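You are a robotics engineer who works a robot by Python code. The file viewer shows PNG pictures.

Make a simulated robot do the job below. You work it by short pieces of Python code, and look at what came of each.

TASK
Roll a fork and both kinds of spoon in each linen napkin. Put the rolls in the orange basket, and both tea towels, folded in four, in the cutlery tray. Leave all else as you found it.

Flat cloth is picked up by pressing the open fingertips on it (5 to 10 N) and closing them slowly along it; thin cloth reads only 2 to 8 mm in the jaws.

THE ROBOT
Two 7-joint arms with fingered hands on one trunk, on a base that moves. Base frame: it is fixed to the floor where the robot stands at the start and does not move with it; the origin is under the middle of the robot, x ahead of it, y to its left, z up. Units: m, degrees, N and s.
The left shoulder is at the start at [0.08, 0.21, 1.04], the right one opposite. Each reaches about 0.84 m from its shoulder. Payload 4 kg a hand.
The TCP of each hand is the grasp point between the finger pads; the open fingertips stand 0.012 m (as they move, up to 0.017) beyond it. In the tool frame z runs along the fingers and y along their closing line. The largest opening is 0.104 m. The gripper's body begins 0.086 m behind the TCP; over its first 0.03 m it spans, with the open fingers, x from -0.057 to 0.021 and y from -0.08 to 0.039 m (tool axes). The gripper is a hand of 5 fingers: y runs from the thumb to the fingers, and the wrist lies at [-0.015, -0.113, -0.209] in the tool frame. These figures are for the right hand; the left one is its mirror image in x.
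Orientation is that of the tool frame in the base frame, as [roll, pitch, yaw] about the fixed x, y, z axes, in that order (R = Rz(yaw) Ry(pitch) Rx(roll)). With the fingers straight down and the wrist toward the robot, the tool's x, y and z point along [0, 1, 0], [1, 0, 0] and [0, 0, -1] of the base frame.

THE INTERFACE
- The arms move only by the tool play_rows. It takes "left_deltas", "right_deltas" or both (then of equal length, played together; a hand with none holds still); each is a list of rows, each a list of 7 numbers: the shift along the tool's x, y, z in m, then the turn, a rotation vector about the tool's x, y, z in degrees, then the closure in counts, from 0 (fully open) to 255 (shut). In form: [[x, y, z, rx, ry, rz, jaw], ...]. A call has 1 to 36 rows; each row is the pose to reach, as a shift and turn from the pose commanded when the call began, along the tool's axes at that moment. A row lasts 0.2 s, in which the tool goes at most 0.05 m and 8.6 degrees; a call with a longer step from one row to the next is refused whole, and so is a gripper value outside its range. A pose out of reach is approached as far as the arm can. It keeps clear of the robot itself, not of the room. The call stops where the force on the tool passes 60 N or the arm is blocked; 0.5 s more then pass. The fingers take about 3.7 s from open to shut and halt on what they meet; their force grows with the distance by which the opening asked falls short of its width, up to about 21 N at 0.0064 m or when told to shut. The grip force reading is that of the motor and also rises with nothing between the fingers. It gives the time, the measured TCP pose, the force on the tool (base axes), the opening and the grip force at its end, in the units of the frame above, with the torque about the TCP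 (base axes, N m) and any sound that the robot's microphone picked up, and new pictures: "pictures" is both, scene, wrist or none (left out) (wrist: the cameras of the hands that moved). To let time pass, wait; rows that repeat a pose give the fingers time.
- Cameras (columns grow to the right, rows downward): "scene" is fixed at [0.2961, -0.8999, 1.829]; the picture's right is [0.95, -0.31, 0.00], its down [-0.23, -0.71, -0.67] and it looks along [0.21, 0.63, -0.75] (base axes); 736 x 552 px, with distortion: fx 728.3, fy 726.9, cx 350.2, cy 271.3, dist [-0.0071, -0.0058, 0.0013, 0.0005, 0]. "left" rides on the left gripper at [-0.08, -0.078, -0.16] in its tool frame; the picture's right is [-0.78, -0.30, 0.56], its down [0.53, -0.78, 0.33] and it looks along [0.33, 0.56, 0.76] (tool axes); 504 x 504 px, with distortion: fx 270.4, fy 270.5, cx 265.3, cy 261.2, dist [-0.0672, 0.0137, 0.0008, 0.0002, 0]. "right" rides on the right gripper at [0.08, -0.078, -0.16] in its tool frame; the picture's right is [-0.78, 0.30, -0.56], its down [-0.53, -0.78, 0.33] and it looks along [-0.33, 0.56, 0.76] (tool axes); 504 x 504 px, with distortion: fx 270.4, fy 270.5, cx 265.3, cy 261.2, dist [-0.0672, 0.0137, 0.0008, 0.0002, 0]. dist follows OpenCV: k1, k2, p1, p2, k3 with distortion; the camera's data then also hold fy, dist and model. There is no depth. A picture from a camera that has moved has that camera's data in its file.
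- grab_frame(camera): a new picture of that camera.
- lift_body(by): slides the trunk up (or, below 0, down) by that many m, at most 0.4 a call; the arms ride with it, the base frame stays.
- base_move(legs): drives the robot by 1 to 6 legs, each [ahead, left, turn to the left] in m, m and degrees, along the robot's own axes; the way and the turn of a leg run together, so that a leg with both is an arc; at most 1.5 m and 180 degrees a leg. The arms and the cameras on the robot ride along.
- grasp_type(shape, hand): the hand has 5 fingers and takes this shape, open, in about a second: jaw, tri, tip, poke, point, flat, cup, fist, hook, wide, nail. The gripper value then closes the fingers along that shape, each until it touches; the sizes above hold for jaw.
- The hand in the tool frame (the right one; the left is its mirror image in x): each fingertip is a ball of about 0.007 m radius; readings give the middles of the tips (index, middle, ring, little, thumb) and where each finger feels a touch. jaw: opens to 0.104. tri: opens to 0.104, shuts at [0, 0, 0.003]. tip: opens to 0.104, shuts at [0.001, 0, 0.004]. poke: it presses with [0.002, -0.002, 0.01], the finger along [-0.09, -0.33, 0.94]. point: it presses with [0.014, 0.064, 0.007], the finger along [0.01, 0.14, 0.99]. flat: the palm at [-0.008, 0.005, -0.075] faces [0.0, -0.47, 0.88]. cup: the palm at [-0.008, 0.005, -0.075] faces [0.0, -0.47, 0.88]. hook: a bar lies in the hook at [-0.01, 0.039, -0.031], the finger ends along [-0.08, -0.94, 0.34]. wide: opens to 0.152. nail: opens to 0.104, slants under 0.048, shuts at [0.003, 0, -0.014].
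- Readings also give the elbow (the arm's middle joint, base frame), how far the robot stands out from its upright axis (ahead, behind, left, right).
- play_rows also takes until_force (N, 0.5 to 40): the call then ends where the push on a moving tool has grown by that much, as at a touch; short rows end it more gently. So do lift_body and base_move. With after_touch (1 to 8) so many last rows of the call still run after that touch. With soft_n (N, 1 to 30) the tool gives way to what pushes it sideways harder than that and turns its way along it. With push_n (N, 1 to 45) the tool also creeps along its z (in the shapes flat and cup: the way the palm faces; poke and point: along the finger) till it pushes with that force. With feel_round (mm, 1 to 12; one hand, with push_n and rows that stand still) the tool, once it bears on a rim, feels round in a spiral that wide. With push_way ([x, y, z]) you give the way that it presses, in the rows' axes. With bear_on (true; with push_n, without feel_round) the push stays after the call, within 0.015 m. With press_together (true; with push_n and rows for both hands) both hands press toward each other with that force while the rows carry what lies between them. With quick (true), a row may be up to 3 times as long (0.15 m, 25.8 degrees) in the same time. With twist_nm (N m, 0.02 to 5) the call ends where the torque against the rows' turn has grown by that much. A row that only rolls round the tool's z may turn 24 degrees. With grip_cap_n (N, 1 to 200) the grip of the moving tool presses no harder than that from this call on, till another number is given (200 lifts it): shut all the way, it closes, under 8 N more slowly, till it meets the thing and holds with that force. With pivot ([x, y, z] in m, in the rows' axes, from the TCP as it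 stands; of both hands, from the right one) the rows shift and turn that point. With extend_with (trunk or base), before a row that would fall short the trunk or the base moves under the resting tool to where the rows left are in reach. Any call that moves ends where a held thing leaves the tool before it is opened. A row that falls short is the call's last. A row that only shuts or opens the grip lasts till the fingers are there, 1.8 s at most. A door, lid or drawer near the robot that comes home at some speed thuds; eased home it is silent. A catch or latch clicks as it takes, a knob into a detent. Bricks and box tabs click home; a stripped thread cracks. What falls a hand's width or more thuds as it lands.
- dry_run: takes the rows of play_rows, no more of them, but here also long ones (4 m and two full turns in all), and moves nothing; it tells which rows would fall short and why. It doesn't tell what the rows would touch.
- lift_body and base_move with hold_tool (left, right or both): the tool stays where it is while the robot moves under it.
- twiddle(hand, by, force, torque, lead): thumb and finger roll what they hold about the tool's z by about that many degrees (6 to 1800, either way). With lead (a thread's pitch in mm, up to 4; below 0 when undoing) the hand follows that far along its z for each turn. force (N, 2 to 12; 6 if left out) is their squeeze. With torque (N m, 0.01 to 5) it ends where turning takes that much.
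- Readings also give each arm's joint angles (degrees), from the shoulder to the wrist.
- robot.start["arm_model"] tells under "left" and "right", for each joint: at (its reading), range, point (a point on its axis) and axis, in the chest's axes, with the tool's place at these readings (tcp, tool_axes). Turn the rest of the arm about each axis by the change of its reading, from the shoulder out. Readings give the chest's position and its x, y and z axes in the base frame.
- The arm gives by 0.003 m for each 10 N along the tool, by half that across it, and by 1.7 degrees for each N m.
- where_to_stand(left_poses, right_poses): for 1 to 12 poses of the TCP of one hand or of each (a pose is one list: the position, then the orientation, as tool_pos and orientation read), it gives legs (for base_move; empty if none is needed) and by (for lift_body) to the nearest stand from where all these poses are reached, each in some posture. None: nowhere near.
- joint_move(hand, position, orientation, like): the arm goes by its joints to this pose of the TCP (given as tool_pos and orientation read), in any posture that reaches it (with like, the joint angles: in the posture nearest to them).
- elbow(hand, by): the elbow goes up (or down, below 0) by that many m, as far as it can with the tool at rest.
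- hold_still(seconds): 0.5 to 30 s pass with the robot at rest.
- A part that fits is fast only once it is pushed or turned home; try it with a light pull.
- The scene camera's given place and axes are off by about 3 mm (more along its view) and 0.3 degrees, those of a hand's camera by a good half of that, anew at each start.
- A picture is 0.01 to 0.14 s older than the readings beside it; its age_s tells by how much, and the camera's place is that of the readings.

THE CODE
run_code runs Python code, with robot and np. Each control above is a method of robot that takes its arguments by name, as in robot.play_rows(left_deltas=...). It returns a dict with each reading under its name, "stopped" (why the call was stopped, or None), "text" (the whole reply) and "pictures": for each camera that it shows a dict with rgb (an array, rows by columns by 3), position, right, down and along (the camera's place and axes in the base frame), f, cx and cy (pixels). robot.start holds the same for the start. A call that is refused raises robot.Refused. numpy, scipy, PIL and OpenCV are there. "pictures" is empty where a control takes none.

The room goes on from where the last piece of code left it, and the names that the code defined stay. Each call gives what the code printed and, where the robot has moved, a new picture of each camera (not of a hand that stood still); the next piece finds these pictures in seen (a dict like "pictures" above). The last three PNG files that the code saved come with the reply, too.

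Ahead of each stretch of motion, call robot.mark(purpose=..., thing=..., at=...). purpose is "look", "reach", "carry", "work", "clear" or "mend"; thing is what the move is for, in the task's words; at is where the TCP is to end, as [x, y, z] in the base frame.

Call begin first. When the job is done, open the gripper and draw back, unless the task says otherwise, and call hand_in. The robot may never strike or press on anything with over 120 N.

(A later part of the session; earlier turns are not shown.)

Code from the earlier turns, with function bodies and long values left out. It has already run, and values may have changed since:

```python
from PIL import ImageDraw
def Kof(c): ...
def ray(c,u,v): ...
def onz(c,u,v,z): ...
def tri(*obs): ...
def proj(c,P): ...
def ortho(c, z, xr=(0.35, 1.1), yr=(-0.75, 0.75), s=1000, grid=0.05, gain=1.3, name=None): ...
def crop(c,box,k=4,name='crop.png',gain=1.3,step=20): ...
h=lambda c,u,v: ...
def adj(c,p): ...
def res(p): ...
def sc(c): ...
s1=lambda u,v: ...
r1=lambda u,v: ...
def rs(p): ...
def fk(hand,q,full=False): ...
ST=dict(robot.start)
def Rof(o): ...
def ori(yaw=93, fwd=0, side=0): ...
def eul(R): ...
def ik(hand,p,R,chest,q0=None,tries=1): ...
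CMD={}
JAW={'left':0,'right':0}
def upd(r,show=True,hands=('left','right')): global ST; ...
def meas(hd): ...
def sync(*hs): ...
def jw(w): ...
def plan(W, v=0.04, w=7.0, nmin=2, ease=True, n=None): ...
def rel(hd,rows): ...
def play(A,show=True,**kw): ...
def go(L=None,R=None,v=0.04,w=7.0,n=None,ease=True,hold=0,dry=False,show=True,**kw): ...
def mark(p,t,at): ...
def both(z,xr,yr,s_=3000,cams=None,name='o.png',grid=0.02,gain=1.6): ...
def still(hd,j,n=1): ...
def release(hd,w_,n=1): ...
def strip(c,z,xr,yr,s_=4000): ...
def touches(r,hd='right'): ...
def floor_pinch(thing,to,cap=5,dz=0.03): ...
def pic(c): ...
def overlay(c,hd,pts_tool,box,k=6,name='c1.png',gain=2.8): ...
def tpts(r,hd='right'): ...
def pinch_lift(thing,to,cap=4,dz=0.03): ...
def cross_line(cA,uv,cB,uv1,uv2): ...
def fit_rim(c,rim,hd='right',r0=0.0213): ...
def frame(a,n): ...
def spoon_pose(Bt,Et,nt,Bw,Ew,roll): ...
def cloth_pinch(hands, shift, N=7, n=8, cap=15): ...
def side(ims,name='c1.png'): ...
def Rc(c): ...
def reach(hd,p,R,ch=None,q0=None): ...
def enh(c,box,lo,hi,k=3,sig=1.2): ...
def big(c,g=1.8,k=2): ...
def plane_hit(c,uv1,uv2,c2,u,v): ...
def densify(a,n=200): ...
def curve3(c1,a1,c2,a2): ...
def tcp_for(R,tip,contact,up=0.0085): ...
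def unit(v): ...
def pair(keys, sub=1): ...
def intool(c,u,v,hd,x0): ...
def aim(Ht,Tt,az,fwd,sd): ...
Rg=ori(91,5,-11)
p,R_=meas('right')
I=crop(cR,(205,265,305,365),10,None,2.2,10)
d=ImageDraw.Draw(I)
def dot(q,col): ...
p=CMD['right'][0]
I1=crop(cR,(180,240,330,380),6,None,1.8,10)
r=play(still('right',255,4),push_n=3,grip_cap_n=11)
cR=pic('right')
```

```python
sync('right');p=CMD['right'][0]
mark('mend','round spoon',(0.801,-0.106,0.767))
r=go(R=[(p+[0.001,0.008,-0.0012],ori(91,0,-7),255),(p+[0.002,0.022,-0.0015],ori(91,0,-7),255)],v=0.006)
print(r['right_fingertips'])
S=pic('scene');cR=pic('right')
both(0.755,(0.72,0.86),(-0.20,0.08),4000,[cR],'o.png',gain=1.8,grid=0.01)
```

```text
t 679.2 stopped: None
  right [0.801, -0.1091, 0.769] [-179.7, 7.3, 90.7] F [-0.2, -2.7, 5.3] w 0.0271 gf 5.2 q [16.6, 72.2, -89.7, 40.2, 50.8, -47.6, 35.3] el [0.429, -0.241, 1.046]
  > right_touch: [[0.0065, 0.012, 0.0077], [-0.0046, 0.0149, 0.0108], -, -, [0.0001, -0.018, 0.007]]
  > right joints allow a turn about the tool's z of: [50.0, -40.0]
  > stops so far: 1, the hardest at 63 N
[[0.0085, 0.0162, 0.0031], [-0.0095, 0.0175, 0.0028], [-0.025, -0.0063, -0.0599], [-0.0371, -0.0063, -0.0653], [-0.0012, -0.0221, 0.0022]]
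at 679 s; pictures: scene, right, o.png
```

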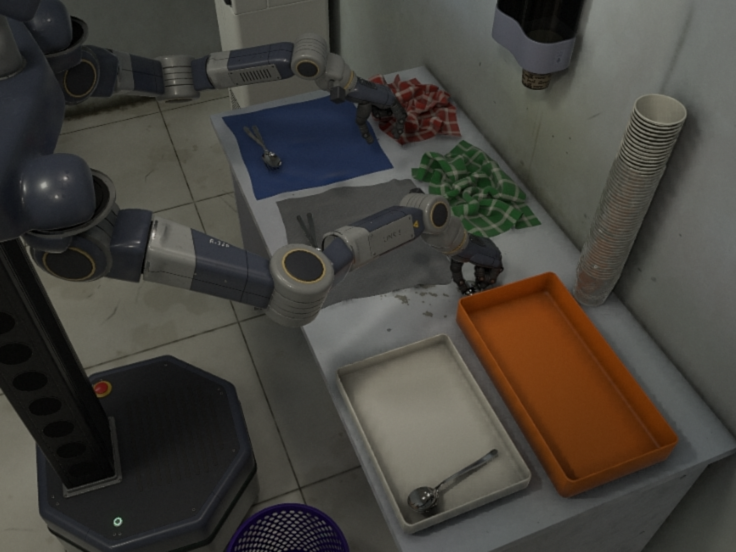

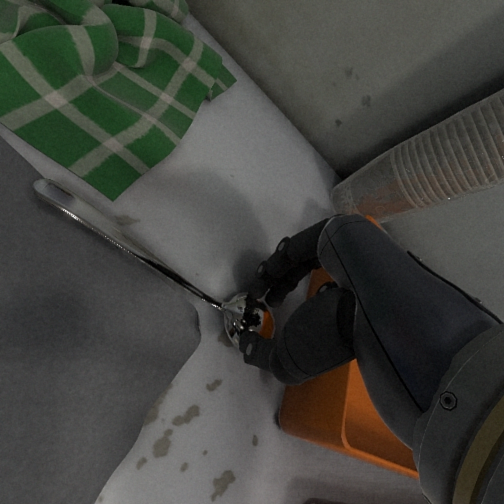

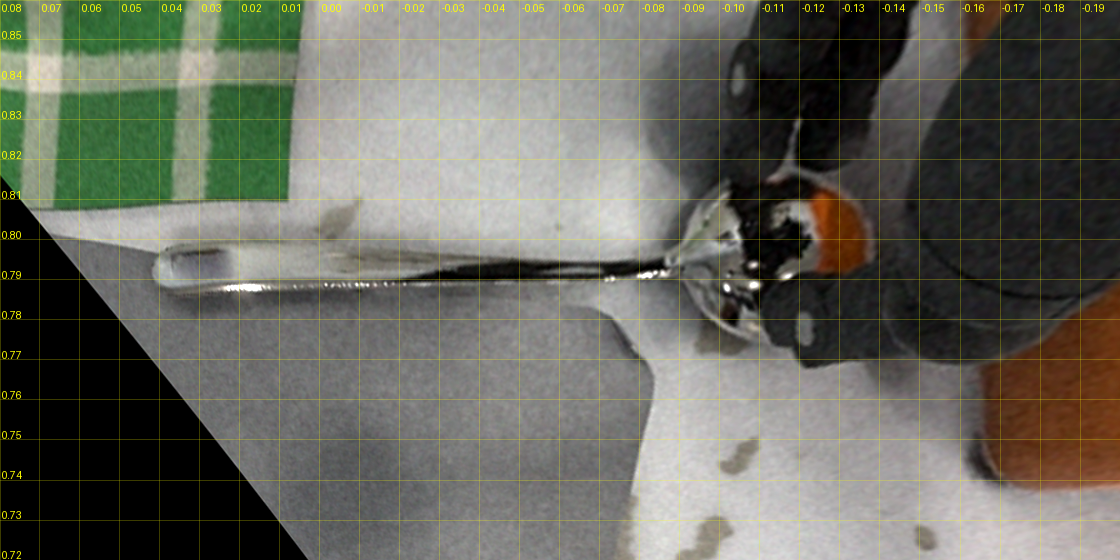

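```python
sync('right');p=CMD['right'][0]
r=go(R=[(p+[-0.001,0,0.002],ori(91,0,-5),jw(0.04)),((0.7965,-0.1115,0.7645),ori(91,0,-2),jw(0.054))],n=6,show=False)
r=play(still('right',JAW['right'],4),push_n=3);print(r['right_fingertips'])
r=play(still('right',255,4),push_n=3,grip_cap_n=11);print(r['right_fingertips'])
cR=pic('right')
crop(cR,(180,240,330,380),6,'a.png',1.8,10)
```

```text
t 682.8 stopped: None
  right [0.7966, -0.1092, 0.7622] [179.6, 1.8, 91.3] F [0.1, -0.6, 3.0] w 0.0552 gf 0.0 q [20.3, 70.1, -87.4, 42.6, 53.0, -44.3, 32.9] el [0.418, -0.257, 1.034]
  > left_mean force: [-0.14, 1.79, 1.11]
  > right_mean force: [-0.74, -0.5, 2.46]
  > right_touch: [[0.0131, 0.0366, 0.0123], -, -, -, -]
  > right joints allow a turn about the tool's z of: [60.0, -50.0]
  > stops so far: 1, the hardest at 63 N
[[0.0093, 0.0347, 0.004], [-0.0099, 0.0336, 0.0039], [-0.0244, -0.0072, -0.0559], [-0.0363, -0.008, -0.0626], [-0.0003, -0.0349, 0.003]]
t 685.0 stopped: None
  right [0.7961, -0.1089, 0.7625] [179.9, 1.8, 91.3] F [-0.8, -0.7, 3.5] w 0.0359 gf 4.9 q [20.1, 70.1, -87.3, 42.5, 53.1, -44.6, 32.8] el [0.418, -0.256, 1.035]
  > left_mean force: [-0.04, 1.34, 1.01]
  > right_mean force: [-1.12, -0.82, 3.67]
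  > right_touch: [[0.0076, 0.0179, 0.0073], [-0.0069, 0.0193, 0.0065], -, -, [0.0, -0.024, 0.0062]]
  > right joints allow a turn about the tool's z of: [60.0, -50.0]
  > stops so far: 1, the hardest at 63 N
[[0.0097, 0.0225, 0.0033], [-0.0091, 0.0228, 0.0043], [-0.0247, -0.0053, -0.0594], [-0.0361, -0.0073, -0.066], [-0.0008, -0.0275, 0.0026]]
at 685 s; pictures: scene, right, a.png
```

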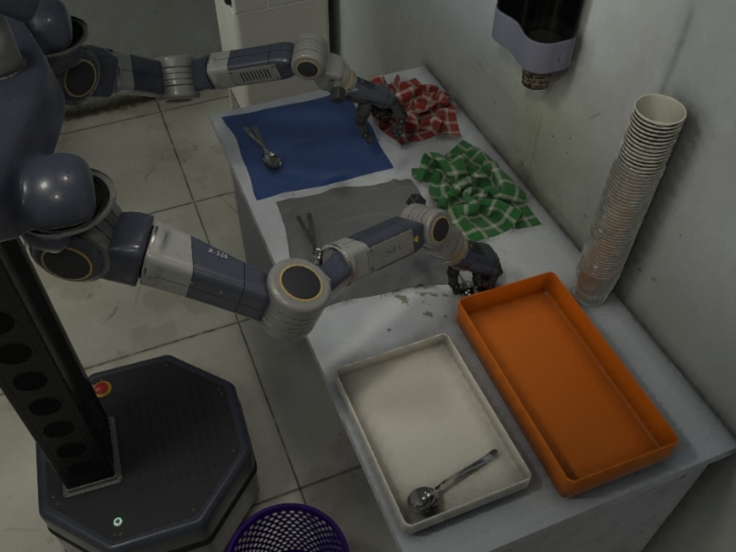

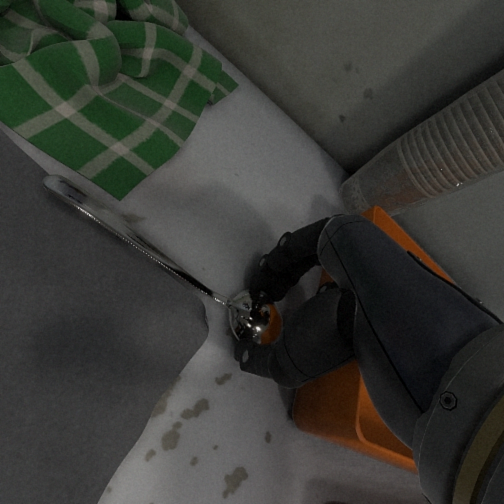

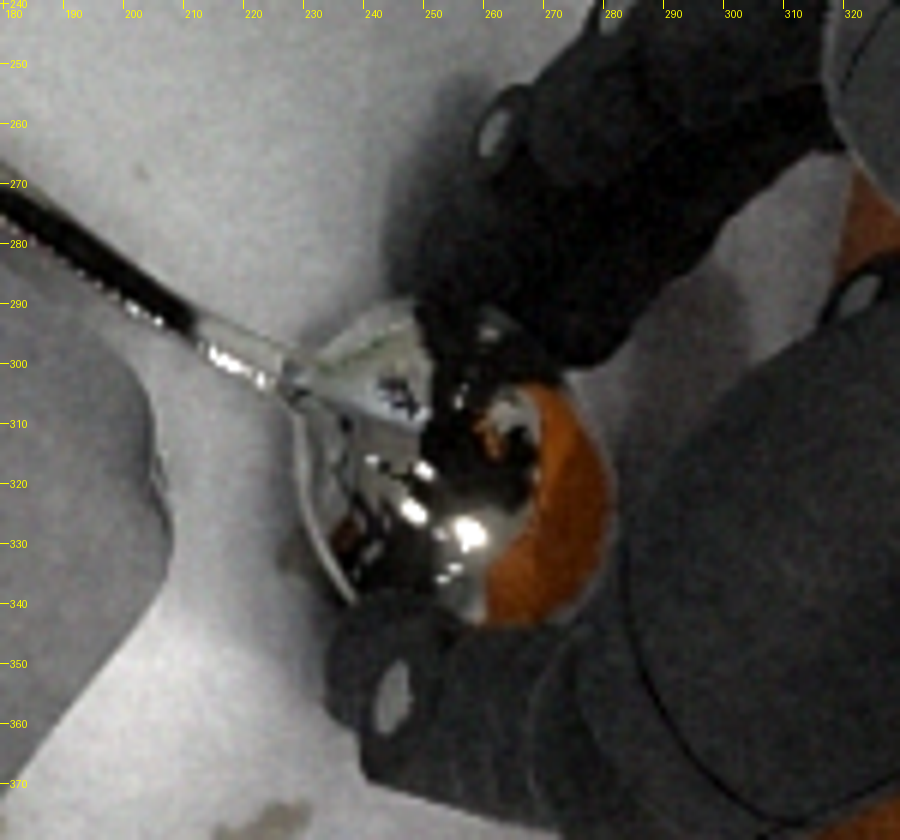

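```python
p=CMD['right'][0]
mark('carry','round spoon',(0.55,0.03,0.78))
r=go(R=[(p+[0,0,0.02],None,255)],v=0.004,ease=False);print(r['right_fingertips']);sync('right')
S=pic('scene');cR=pic('right')
side([crop(S,(410,210,520,320),7,None,1.6,10),crop(cR,(20,150,330,380),3,None,1.8,20)],'a.png')
```

```text
t 687.2 stopped: None
  right [0.7958, -0.1082, 0.7817] [179.9, 1.9, 91.3] F [0.8, -0.9, -0.4] w 0.0218 gf 5.5 q [21.2, 71.7, -86.5, 45.2, 53.1, -47.3, 33.1] el [0.419, -0.262, 1.042]
  > right_touch: [-, [-0.0059, 0.013, 0.01], -, -, [0.0002, -0.0128, 0.0078]]
  > right joints allow a turn about the tool's z of: [60.0, -50.0]
  > stops so far: 1, the hardest at 63 N
[[0.0084, 0.015, 0.0027], [-0.0091, 0.0163, 0.0035], [-0.0247, -0.0053, -0.0594], [-0.0361, -0.0073, -0.066], [0.0009, -0.0157, 0.0024]]
at 687 s; pictures: scene, right, a.png
```

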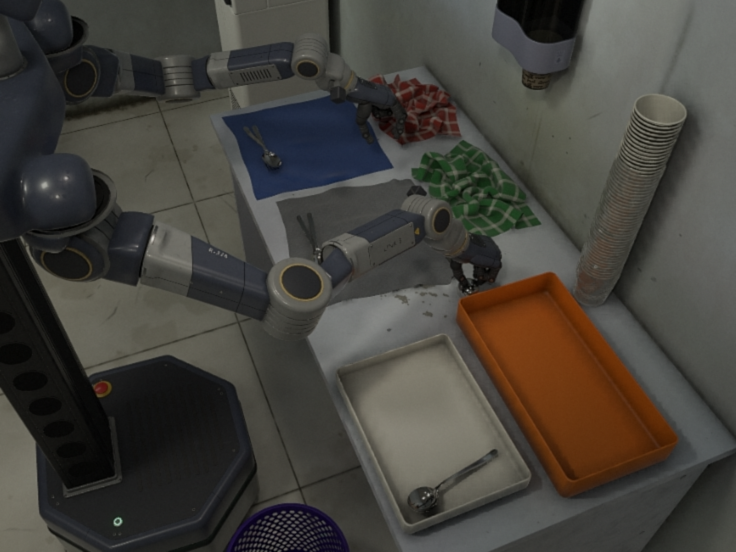

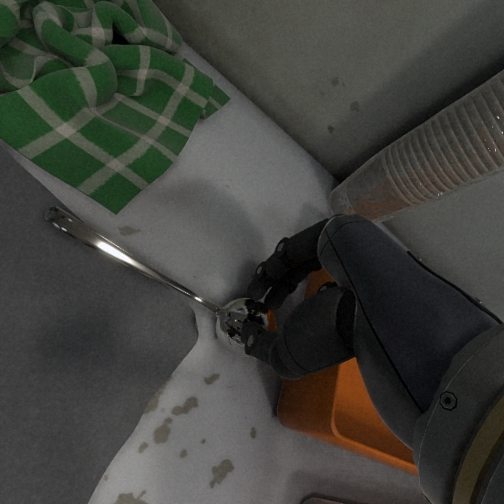

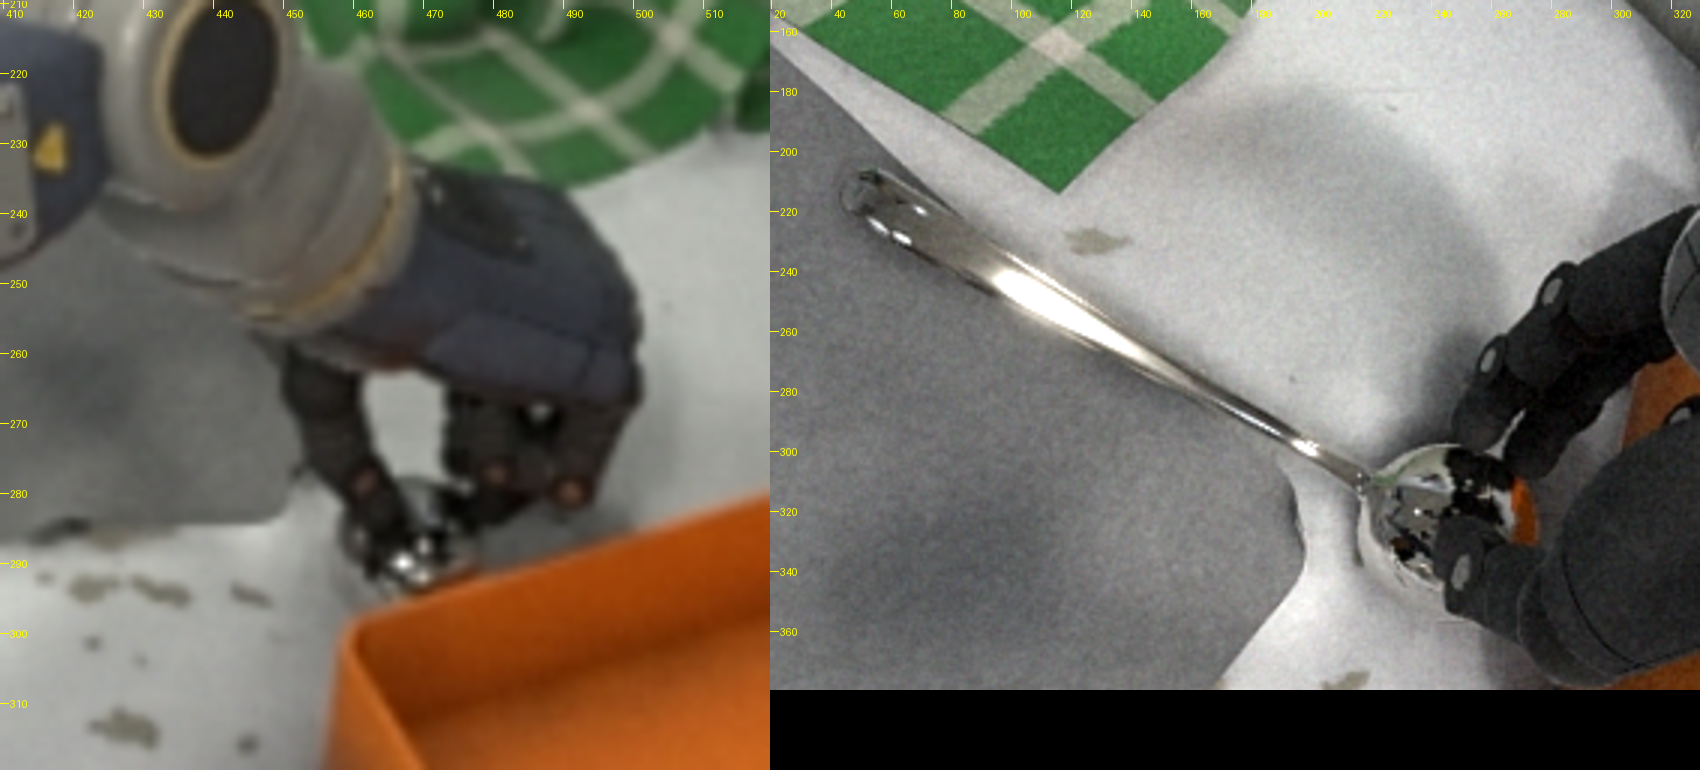

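```python
mark('mend','round spoon',(0.792,-0.005,0.766))
r=go(R=[((0.796,-0.1085,0.771),None,jw(0.04))],n=5,show=False)
r=go(R=[((0.795,-0.09,0.79),ori(91,0,0),jw(0.036)),((0.792,-0.01,0.79),ori(91,0,2),jw(0.026))],v=0.025)
S=pic('scene');cR=pic('right');cL=pic('left')
both(0.759,(0.74,0.85),(-0.15,0.07),5000,[cR,S,cL],'o.png',gain=1.8,grid=0.01)
```

```text
t 690.6 stopped: None
  right [0.7916, -0.0096, 0.79] [179.9, -2.1, 90.9] F [-0.3, -0.9, -0.8] w 0.0262 gf 0.0 q [10.8, 72.6, -85.7, 43.5, 51.5, -49.3, 43.6] el [0.438, -0.214, 1.046]
  > right joints allow a turn about the tool's z of: [50.0, -50.0]
  > stops so far: 1, the hardest at 63 N
at 691 s; pictures: scene, right, o.png
```

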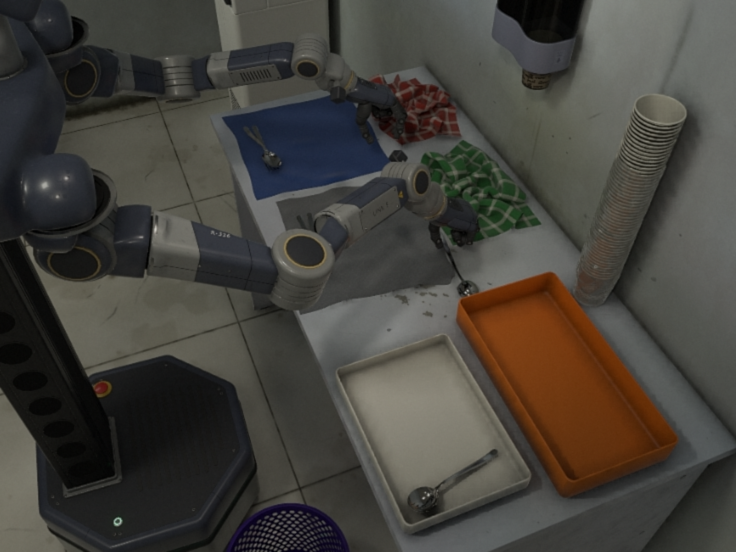

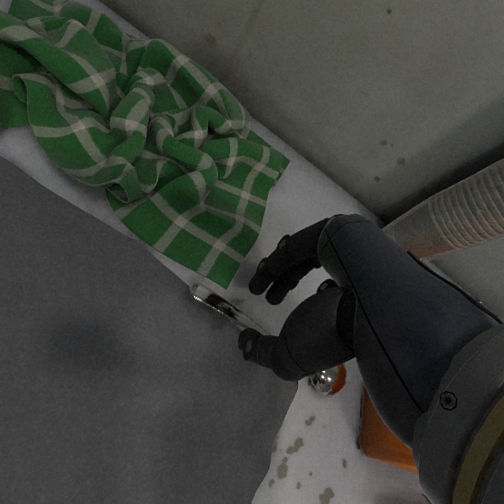

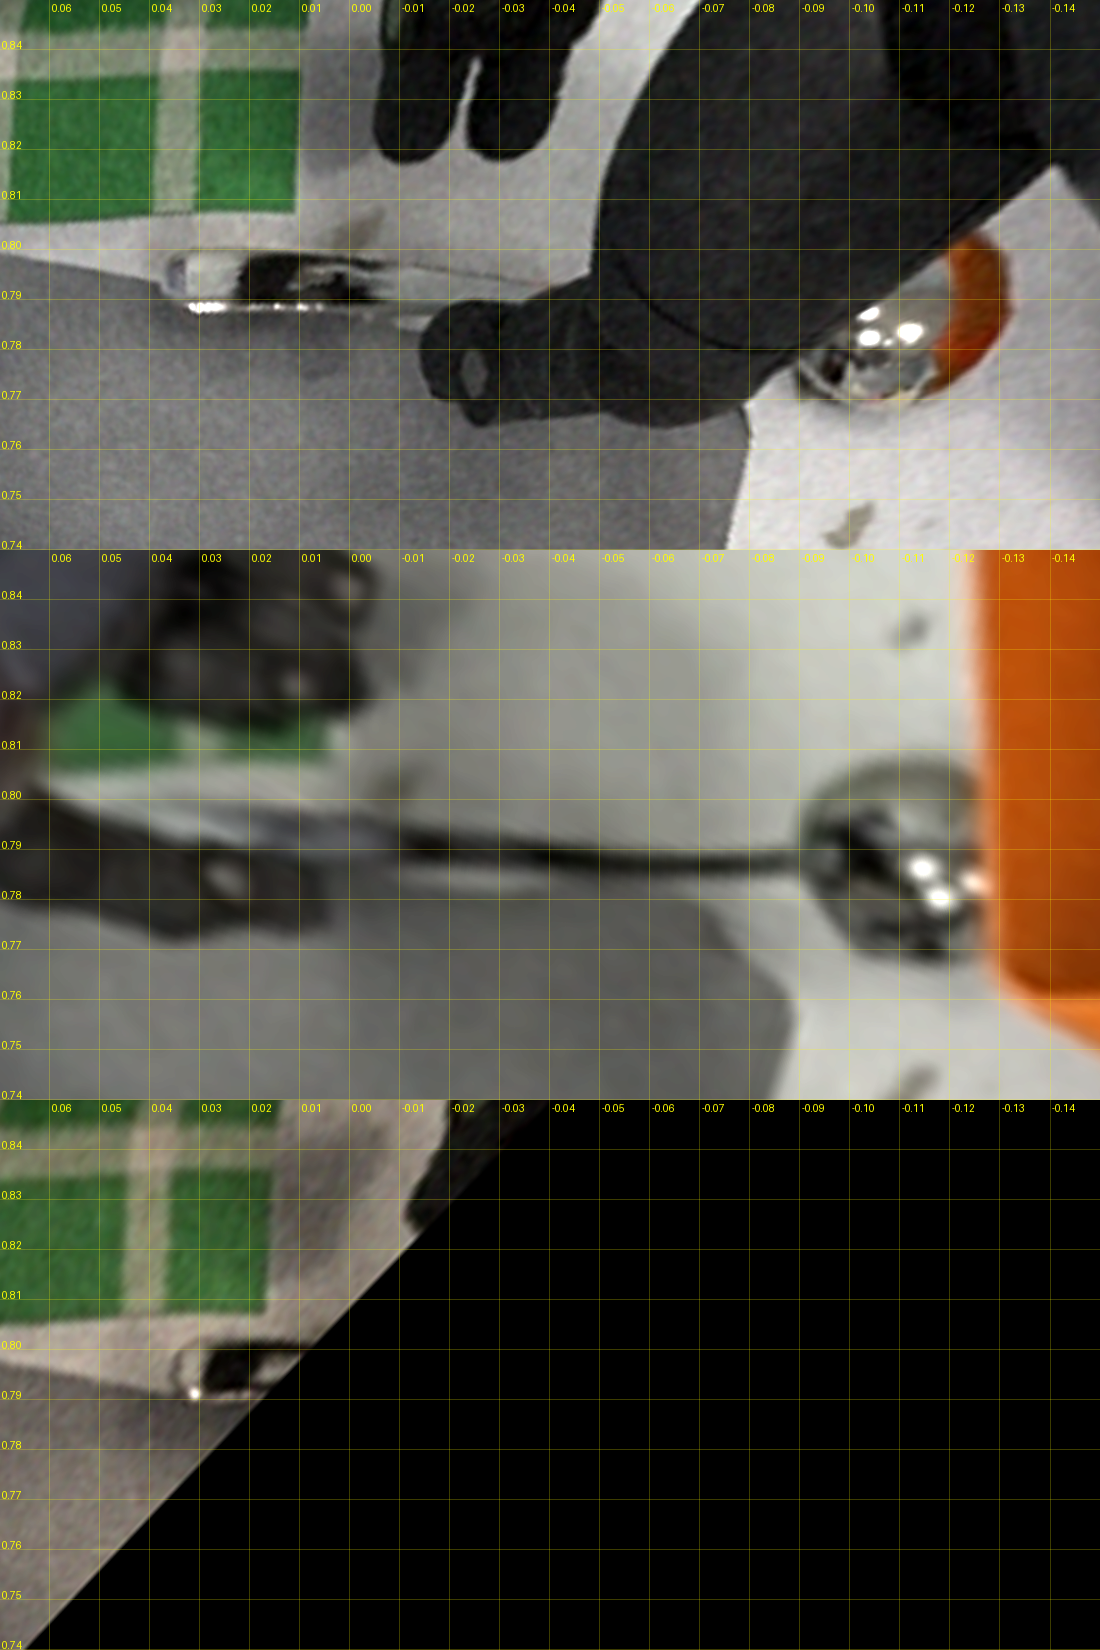

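```python
r=go(R=[((0.7925,0.002,0.775),ori(88,0,6),jw(0.019)),((0.7925,0.0028,0.7642),ori(88,0,6),jw(0.019))],v=0.01,show=False);print(r['right_tool_pos'],tpts(r))
r=play(still('right',255,3),grip_cap_n=8);print(r['right_fingertips'])
cR=pic('right')
crop(cR,(180,240,360,400),6,'a.png',1.8,10)
```

```text
[0.7927, 0.0033, 0.7637] [None, None, None, None, None]
t 694.0 stopped: None
  right [0.7927, 0.0032, 0.7637] [179.8, -6.1, 88.2] F [0.8, -1.3, -0.1] w 0.0 gf 8.0 q [8.9, 69.4, -84.4, 39.9, 50.2, -45.0, 47.0] el [0.434, -0.203, 1.029]
  > left_mean force: [-0.02, 1.14, 1.05]
  > right_mean force: [0.7, -1.39, -0.12]
  > right_touch: [[0.007, 0.0032, -0.0111], -, -, -, [-0.0001, -0.006, -0.0077]]
  > right joints allow a turn about the tool's z of: [40.0, -50.0]
  > stops so far: 1, the hardest at 63 N
[[0.0092, 0.0037, 0.0041], [-0.0093, 0.0013, 0.0033], [-0.0236, -0.0066, -0.062], [-0.0357, -0.0079, -0.0679], [-0.0006, -0.007, 0.0029]]
at 694 s; pictures: scene, right, a.png
```

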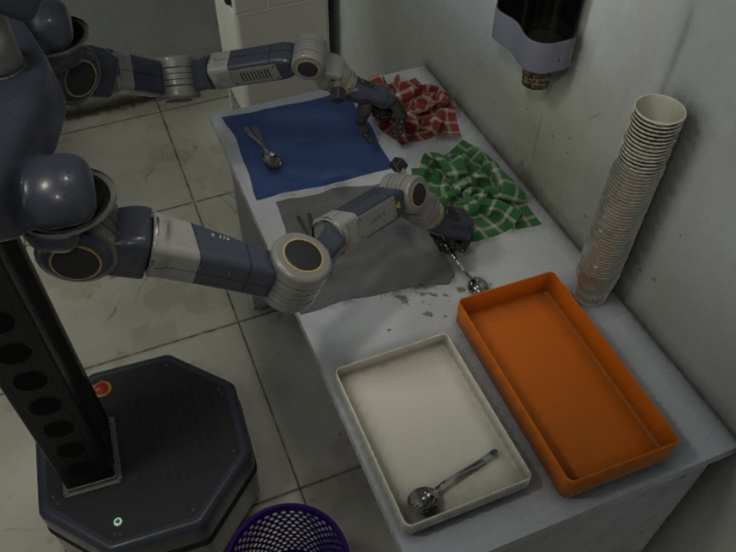

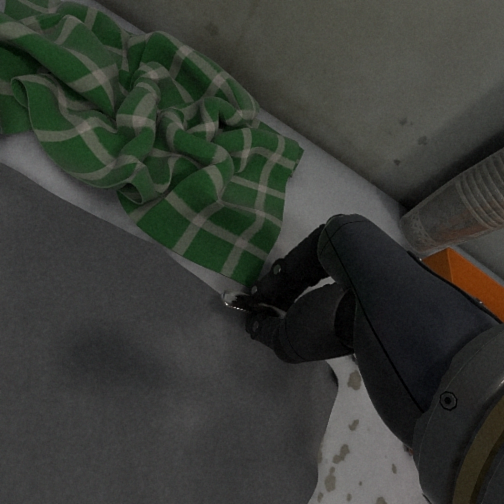

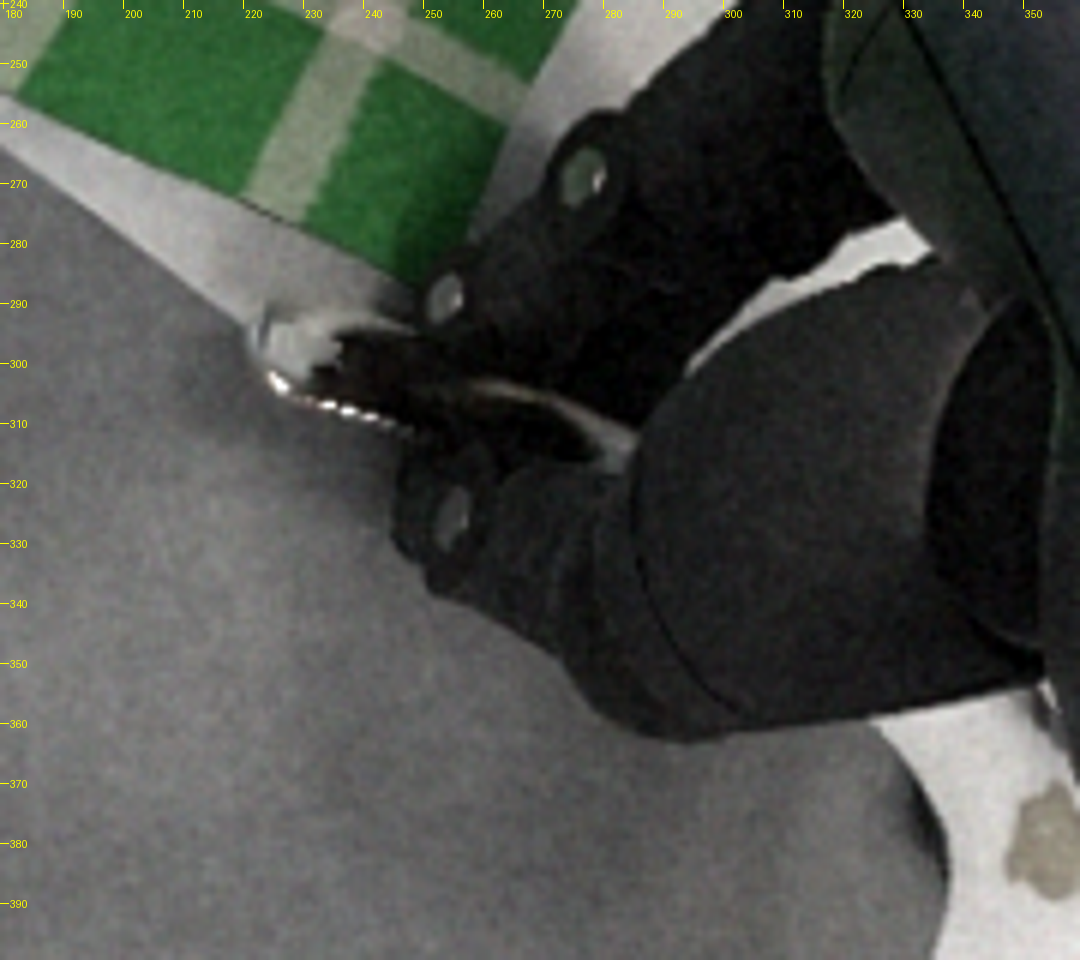

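```python
mark('mend','round spoon',(0.80,-0.065,0.80))
r=go(R=[((0.7935,0.003,0.7637),None,jw(0.018))],n=4,ease=False,show=False)
r=go(R=[((0.794,-0.005,0.785),ori(90,0,3),jw(0.02)),((0.80,-0.062,0.805),ori(96,0,0),jw(0.02))],v=0.025,show=False)
r=upd(robot.grasp_type(shape='nail',hand='right'),hands=('right',));JAW['right']=0;sync('right')
S=pic('scene');cR=pic('right')
both(0.753,(0.75,0.86),(-0.16,0.06),5000,[cR,S],'o.png',gain=1.8,grid=0.01)
```

```text
t 698.3 stopped: None
  right [0.7994, -0.0619, 0.8045] [179.9, -0.1, 95.7] F [0.1, 1.0, -1.0] w 0.0917 gf 0.1 q [17.2, 73.7, -84.4, 44.6, 57.0, -48.3, 29.7] el [0.429, -0.244, 1.051]
  > stops so far: 1, the hardest at 63 N
at 698 s; pictures: scene, right, o.png
```

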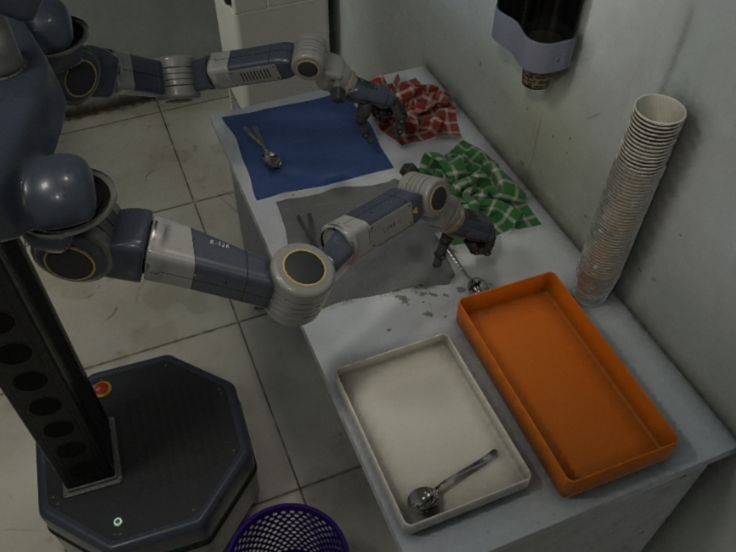

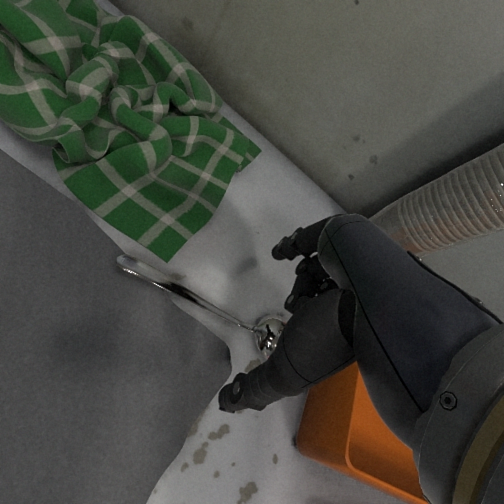

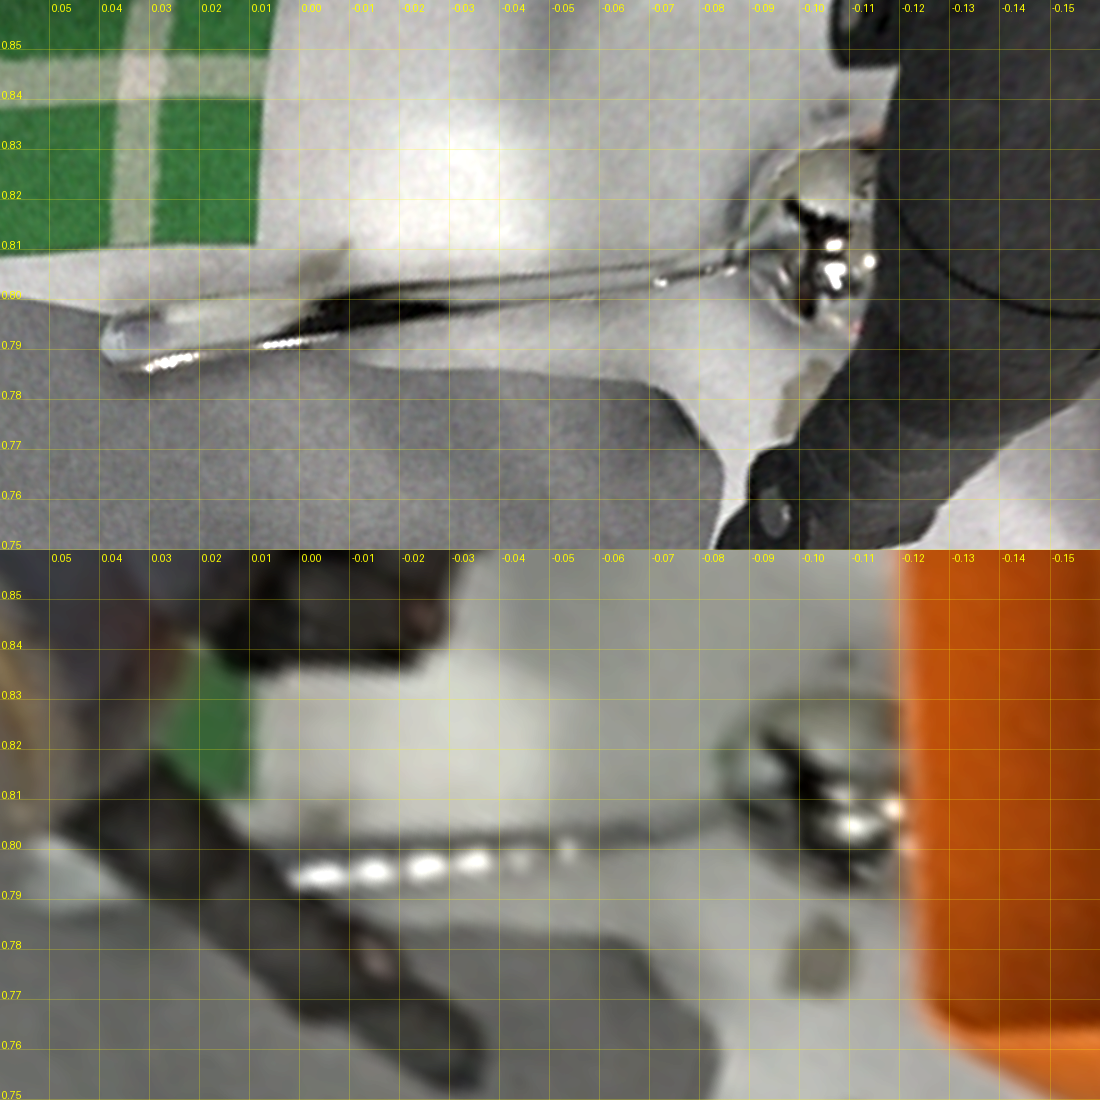

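```python
mark('mend','round spoon',(0.805,-0.074,0.747))
r=go(R=[((0.8045,-0.072,0.785),ori(97),jw(0.03)),((0.8052,-0.074,0.7505),ori(97),jw(0.015))],v=0.012,hold=1);print(r['right_fingertips'])
r=play(still('right',JAW['right'],8),push_n=3);print(r['right_fingertips'])
cR=pic('right')
crop(cR,(180,240,360,400),6,'a.png',1.8,10)
```

```text
t 701.9 stopped: None
  right [0.8054, -0.074, 0.7506] [-179.9, -0.2, 97.2] F [-0.5, 0.0, -0.2] w 0.0152 gf 0.1 q [14.4, 68.6, -82.4, 34.9, 58.7, -41.1, 21.1] el [0.425, -0.228, 1.025]
  > right joints allow a turn about the tool's z of: [50.0, -30.0]
  > stops so far: 1, the hardest at 63 N
[[0.0025, 0.013, -0.0139], [-0.009, -0.0038, -0.0479], [-0.0249, -0.0066, -0.0561], [-0.0358, -0.0075, -0.0621], [0.0023, -0.0162, -0.0159]]
t 703.7 stopped: None
  right [0.8065, -0.0742, 0.7429] [179.9, -0.2, 97.1] F [-0.2, -1.7, 3.5] w 0.0154 gf 0.0 q [13.4, 67.9, -81.9, 32.9, 58.9, -39.9, 20.2] el [0.425, -0.2239, 1.021]
  > left_mean force: [-0.11, 1.3, 0.79]
  > right_mean force: [-0.32, -0.72, 0.65]
  > right_touch: [[0.0057, 0.0164, -0.0074], -, -, -, -]
  > right joints allow a turn about the tool's z of: [50.0, -30.0]
  > stops so far: 1, the hardest at 63 N
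[[0.0026, 0.0139, -0.0139], [-0.01, -0.0041, -0.0472], [-0.0257, -0.0068, -0.0554], [-0.0358, -0.0075, -0.0621], [0.0027, -0.0147, -0.0141]]
at 704 s; pictures: scene, right, a.png
```

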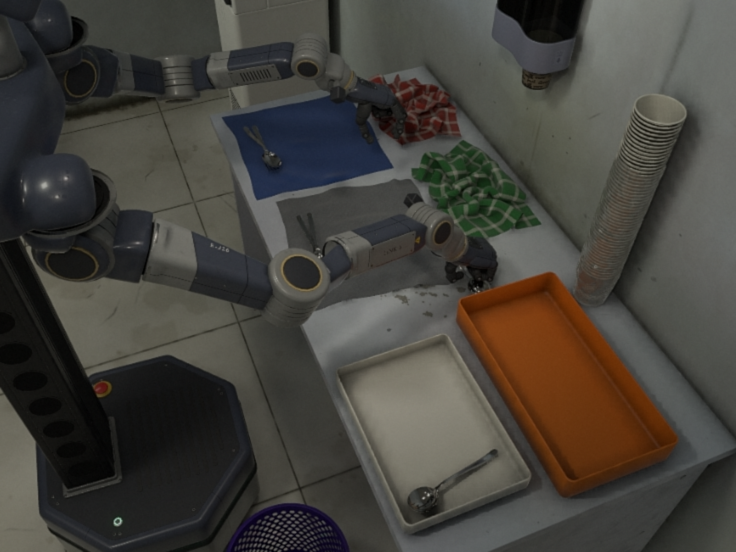

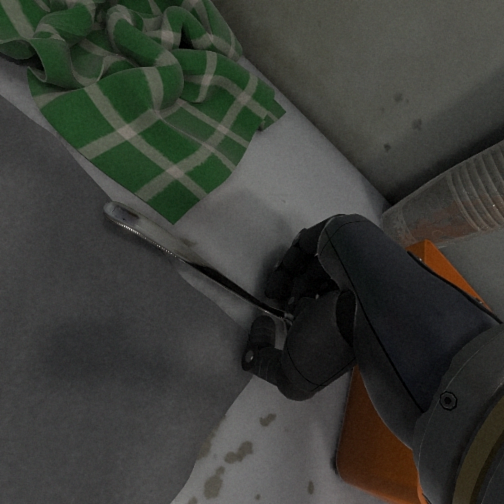

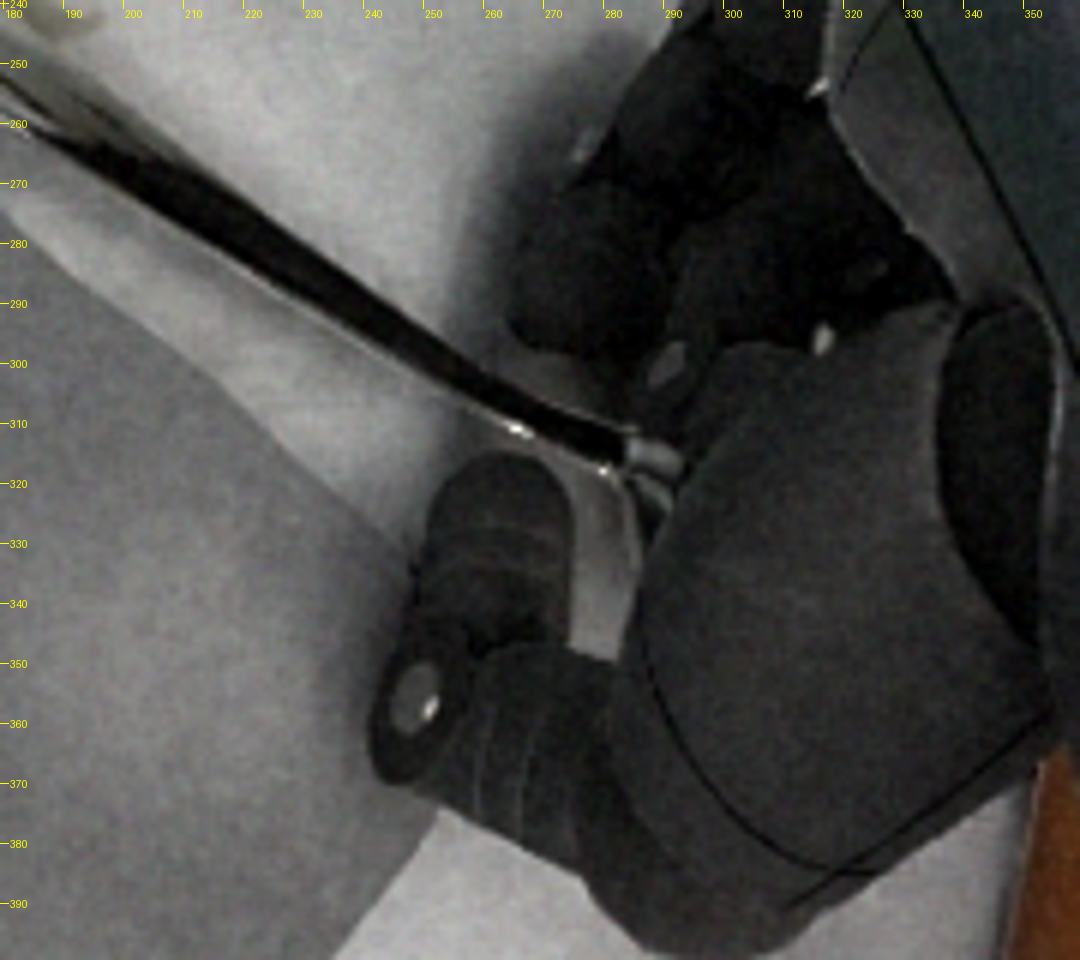

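```python
r=play(still('right',255,4),push_n=3,grip_cap_n=5);print(r['right_fingertips'])
if not r['stopped']:
    mark('carry','round spoon',(0.55,0.06,0.77))
    p=CMD['right'][0]
    r=go(R=[(p+[0,0,0.034],None,255)],v=0.008);print(r['right_fingertips']);sync('right')
S=pic('scene');cR=pic('right')
side([crop(S,(410,200,520,320),7,None,1.6,10),crop(cR,(60,150,370,400),3,None,1.8,20)],'a.png')
```

```text
t 705.7 stopped: None
  right [0.806, -0.0741, 0.7432] [-180.0, -0.2, 97.2] F [0.4, -1.0, 3.0] w 0.0013 gf 5.6 q [13.6, 67.9, -82.0, 33.2, 58.8, -40.1, 20.2] el [0.425, -0.2239, 1.021]
  > left_mean force: [-0.1, 1.31, 0.75]
  > right_mean force: [0.48, -0.87, 2.8]
  > right_touch: [[0.0017, 0.0037, -0.0076], -, -, -, [0.0025, -0.0045, -0.0077]]
  > right joints allow a turn about the tool's z of: [50.0, -30.0]
  > stops so far: 1, the hardest at 63 N
[[0.0053, 0.0059, -0.0141], [-0.0096, -0.0038, -0.056], [-0.0247, -0.006, -0.0621], [-0.0359, -0.0073, -0.0673], [0.003, -0.0099, -0.015]]
t 707.6 stopped: None
  right [0.806, -0.0741, 0.7754] [-179.9, -0.2, 97.2] F [0.0, -0.8, -1.9] w 0.0009 gf 5.3 q [15.8, 70.3, -81.2, 38.3, 57.8, -44.6, 22.0] el [0.426, -0.236, 1.033]
  > right_touch: [[0.0001, 0.0006, -0.0085], -, -, -, [-0.0004, -0.0049, -0.0082]]
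  > right joints allow a turn about the tool's z of: [50.0, -30.0]
  > stops so far: 1, the hardest at 63 N
[[0.0035, 0.0059, -0.0139], [-0.0082, -0.0032, -0.0566], [-0.0256, -0.0058, -0.064], [-0.0375, -0.0061, -0.0694], [0.003, -0.0099, -0.015]]
at 708 s; pictures: scene, right, a.png
```

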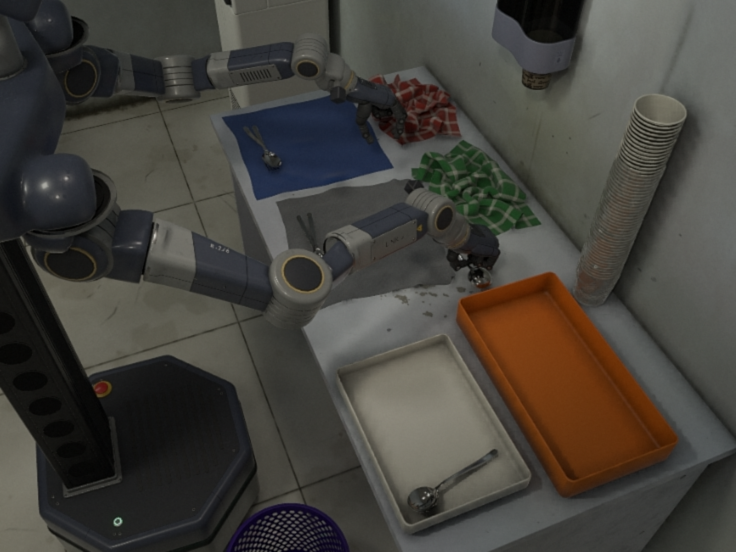

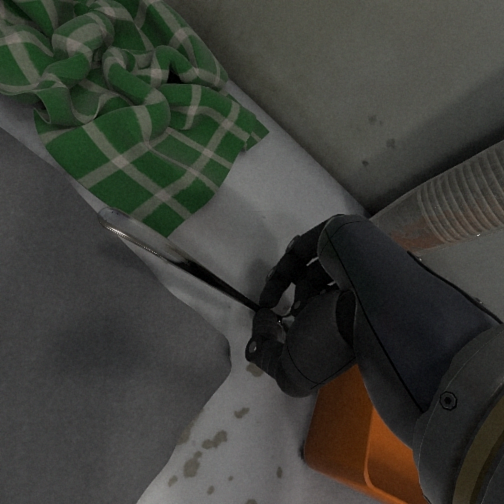

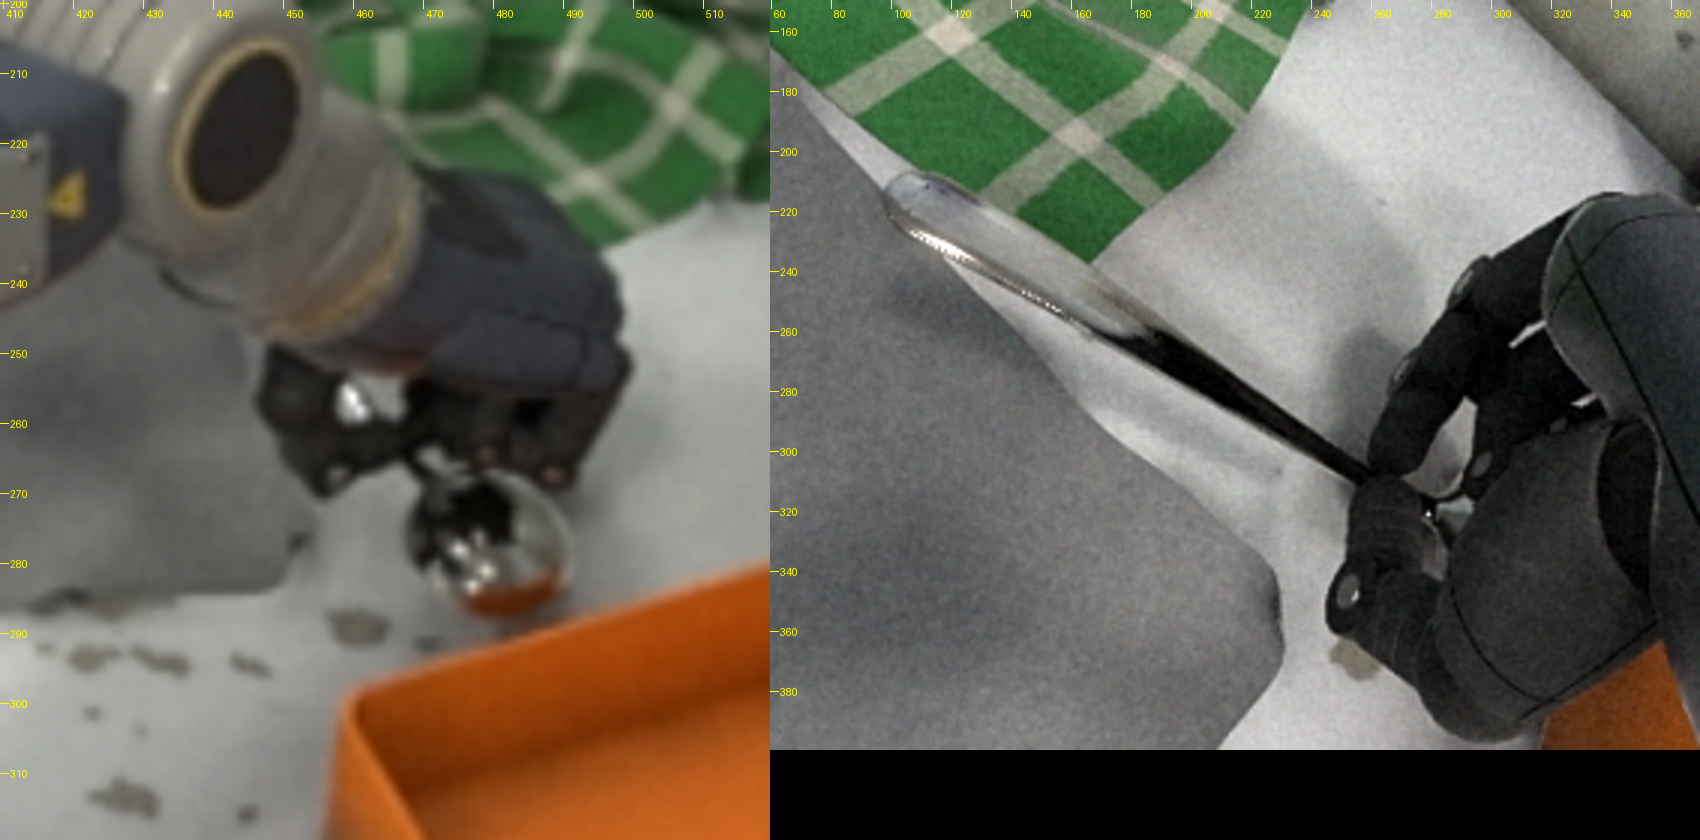

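```python
mark('carry','round spoon',(0.553,0.068,0.775))
r=go(R=[((0.77,-0.05,0.787),ori(95),255),((0.65,0.03,0.79),ori(90),255),((0.575,0.066,0.79),ori(87),255)],v=0.02)
S=pic('scene');cR=pic('right')
both(0.765,(0.44,0.66),(-0.10,0.28),3000,[cR,S],'o.png')
```

```text
t 711.8 stopped: None
  right [0.5746, 0.0658, 0.7893] [180.0, 0.3, 87.0] F [0.1, -0.8, -0.7] w 0.0007 gf 4.8 q [17.5, 62.2, -93.4, 93.4, 25.2, -83.1, 82.9] el [0.408, -0.239, 0.998]
  > right_touch: [[-0.0006, 0.0001, -0.0073], -, -, -, [0.0007, -0.0048, -0.0077]]
  > right joints allow a turn about the tool's z of: [120.0, -210.0]
  > stops so far: 1, the hardest at 63 N
at 712 s; pictures: scene, right, o.png
```

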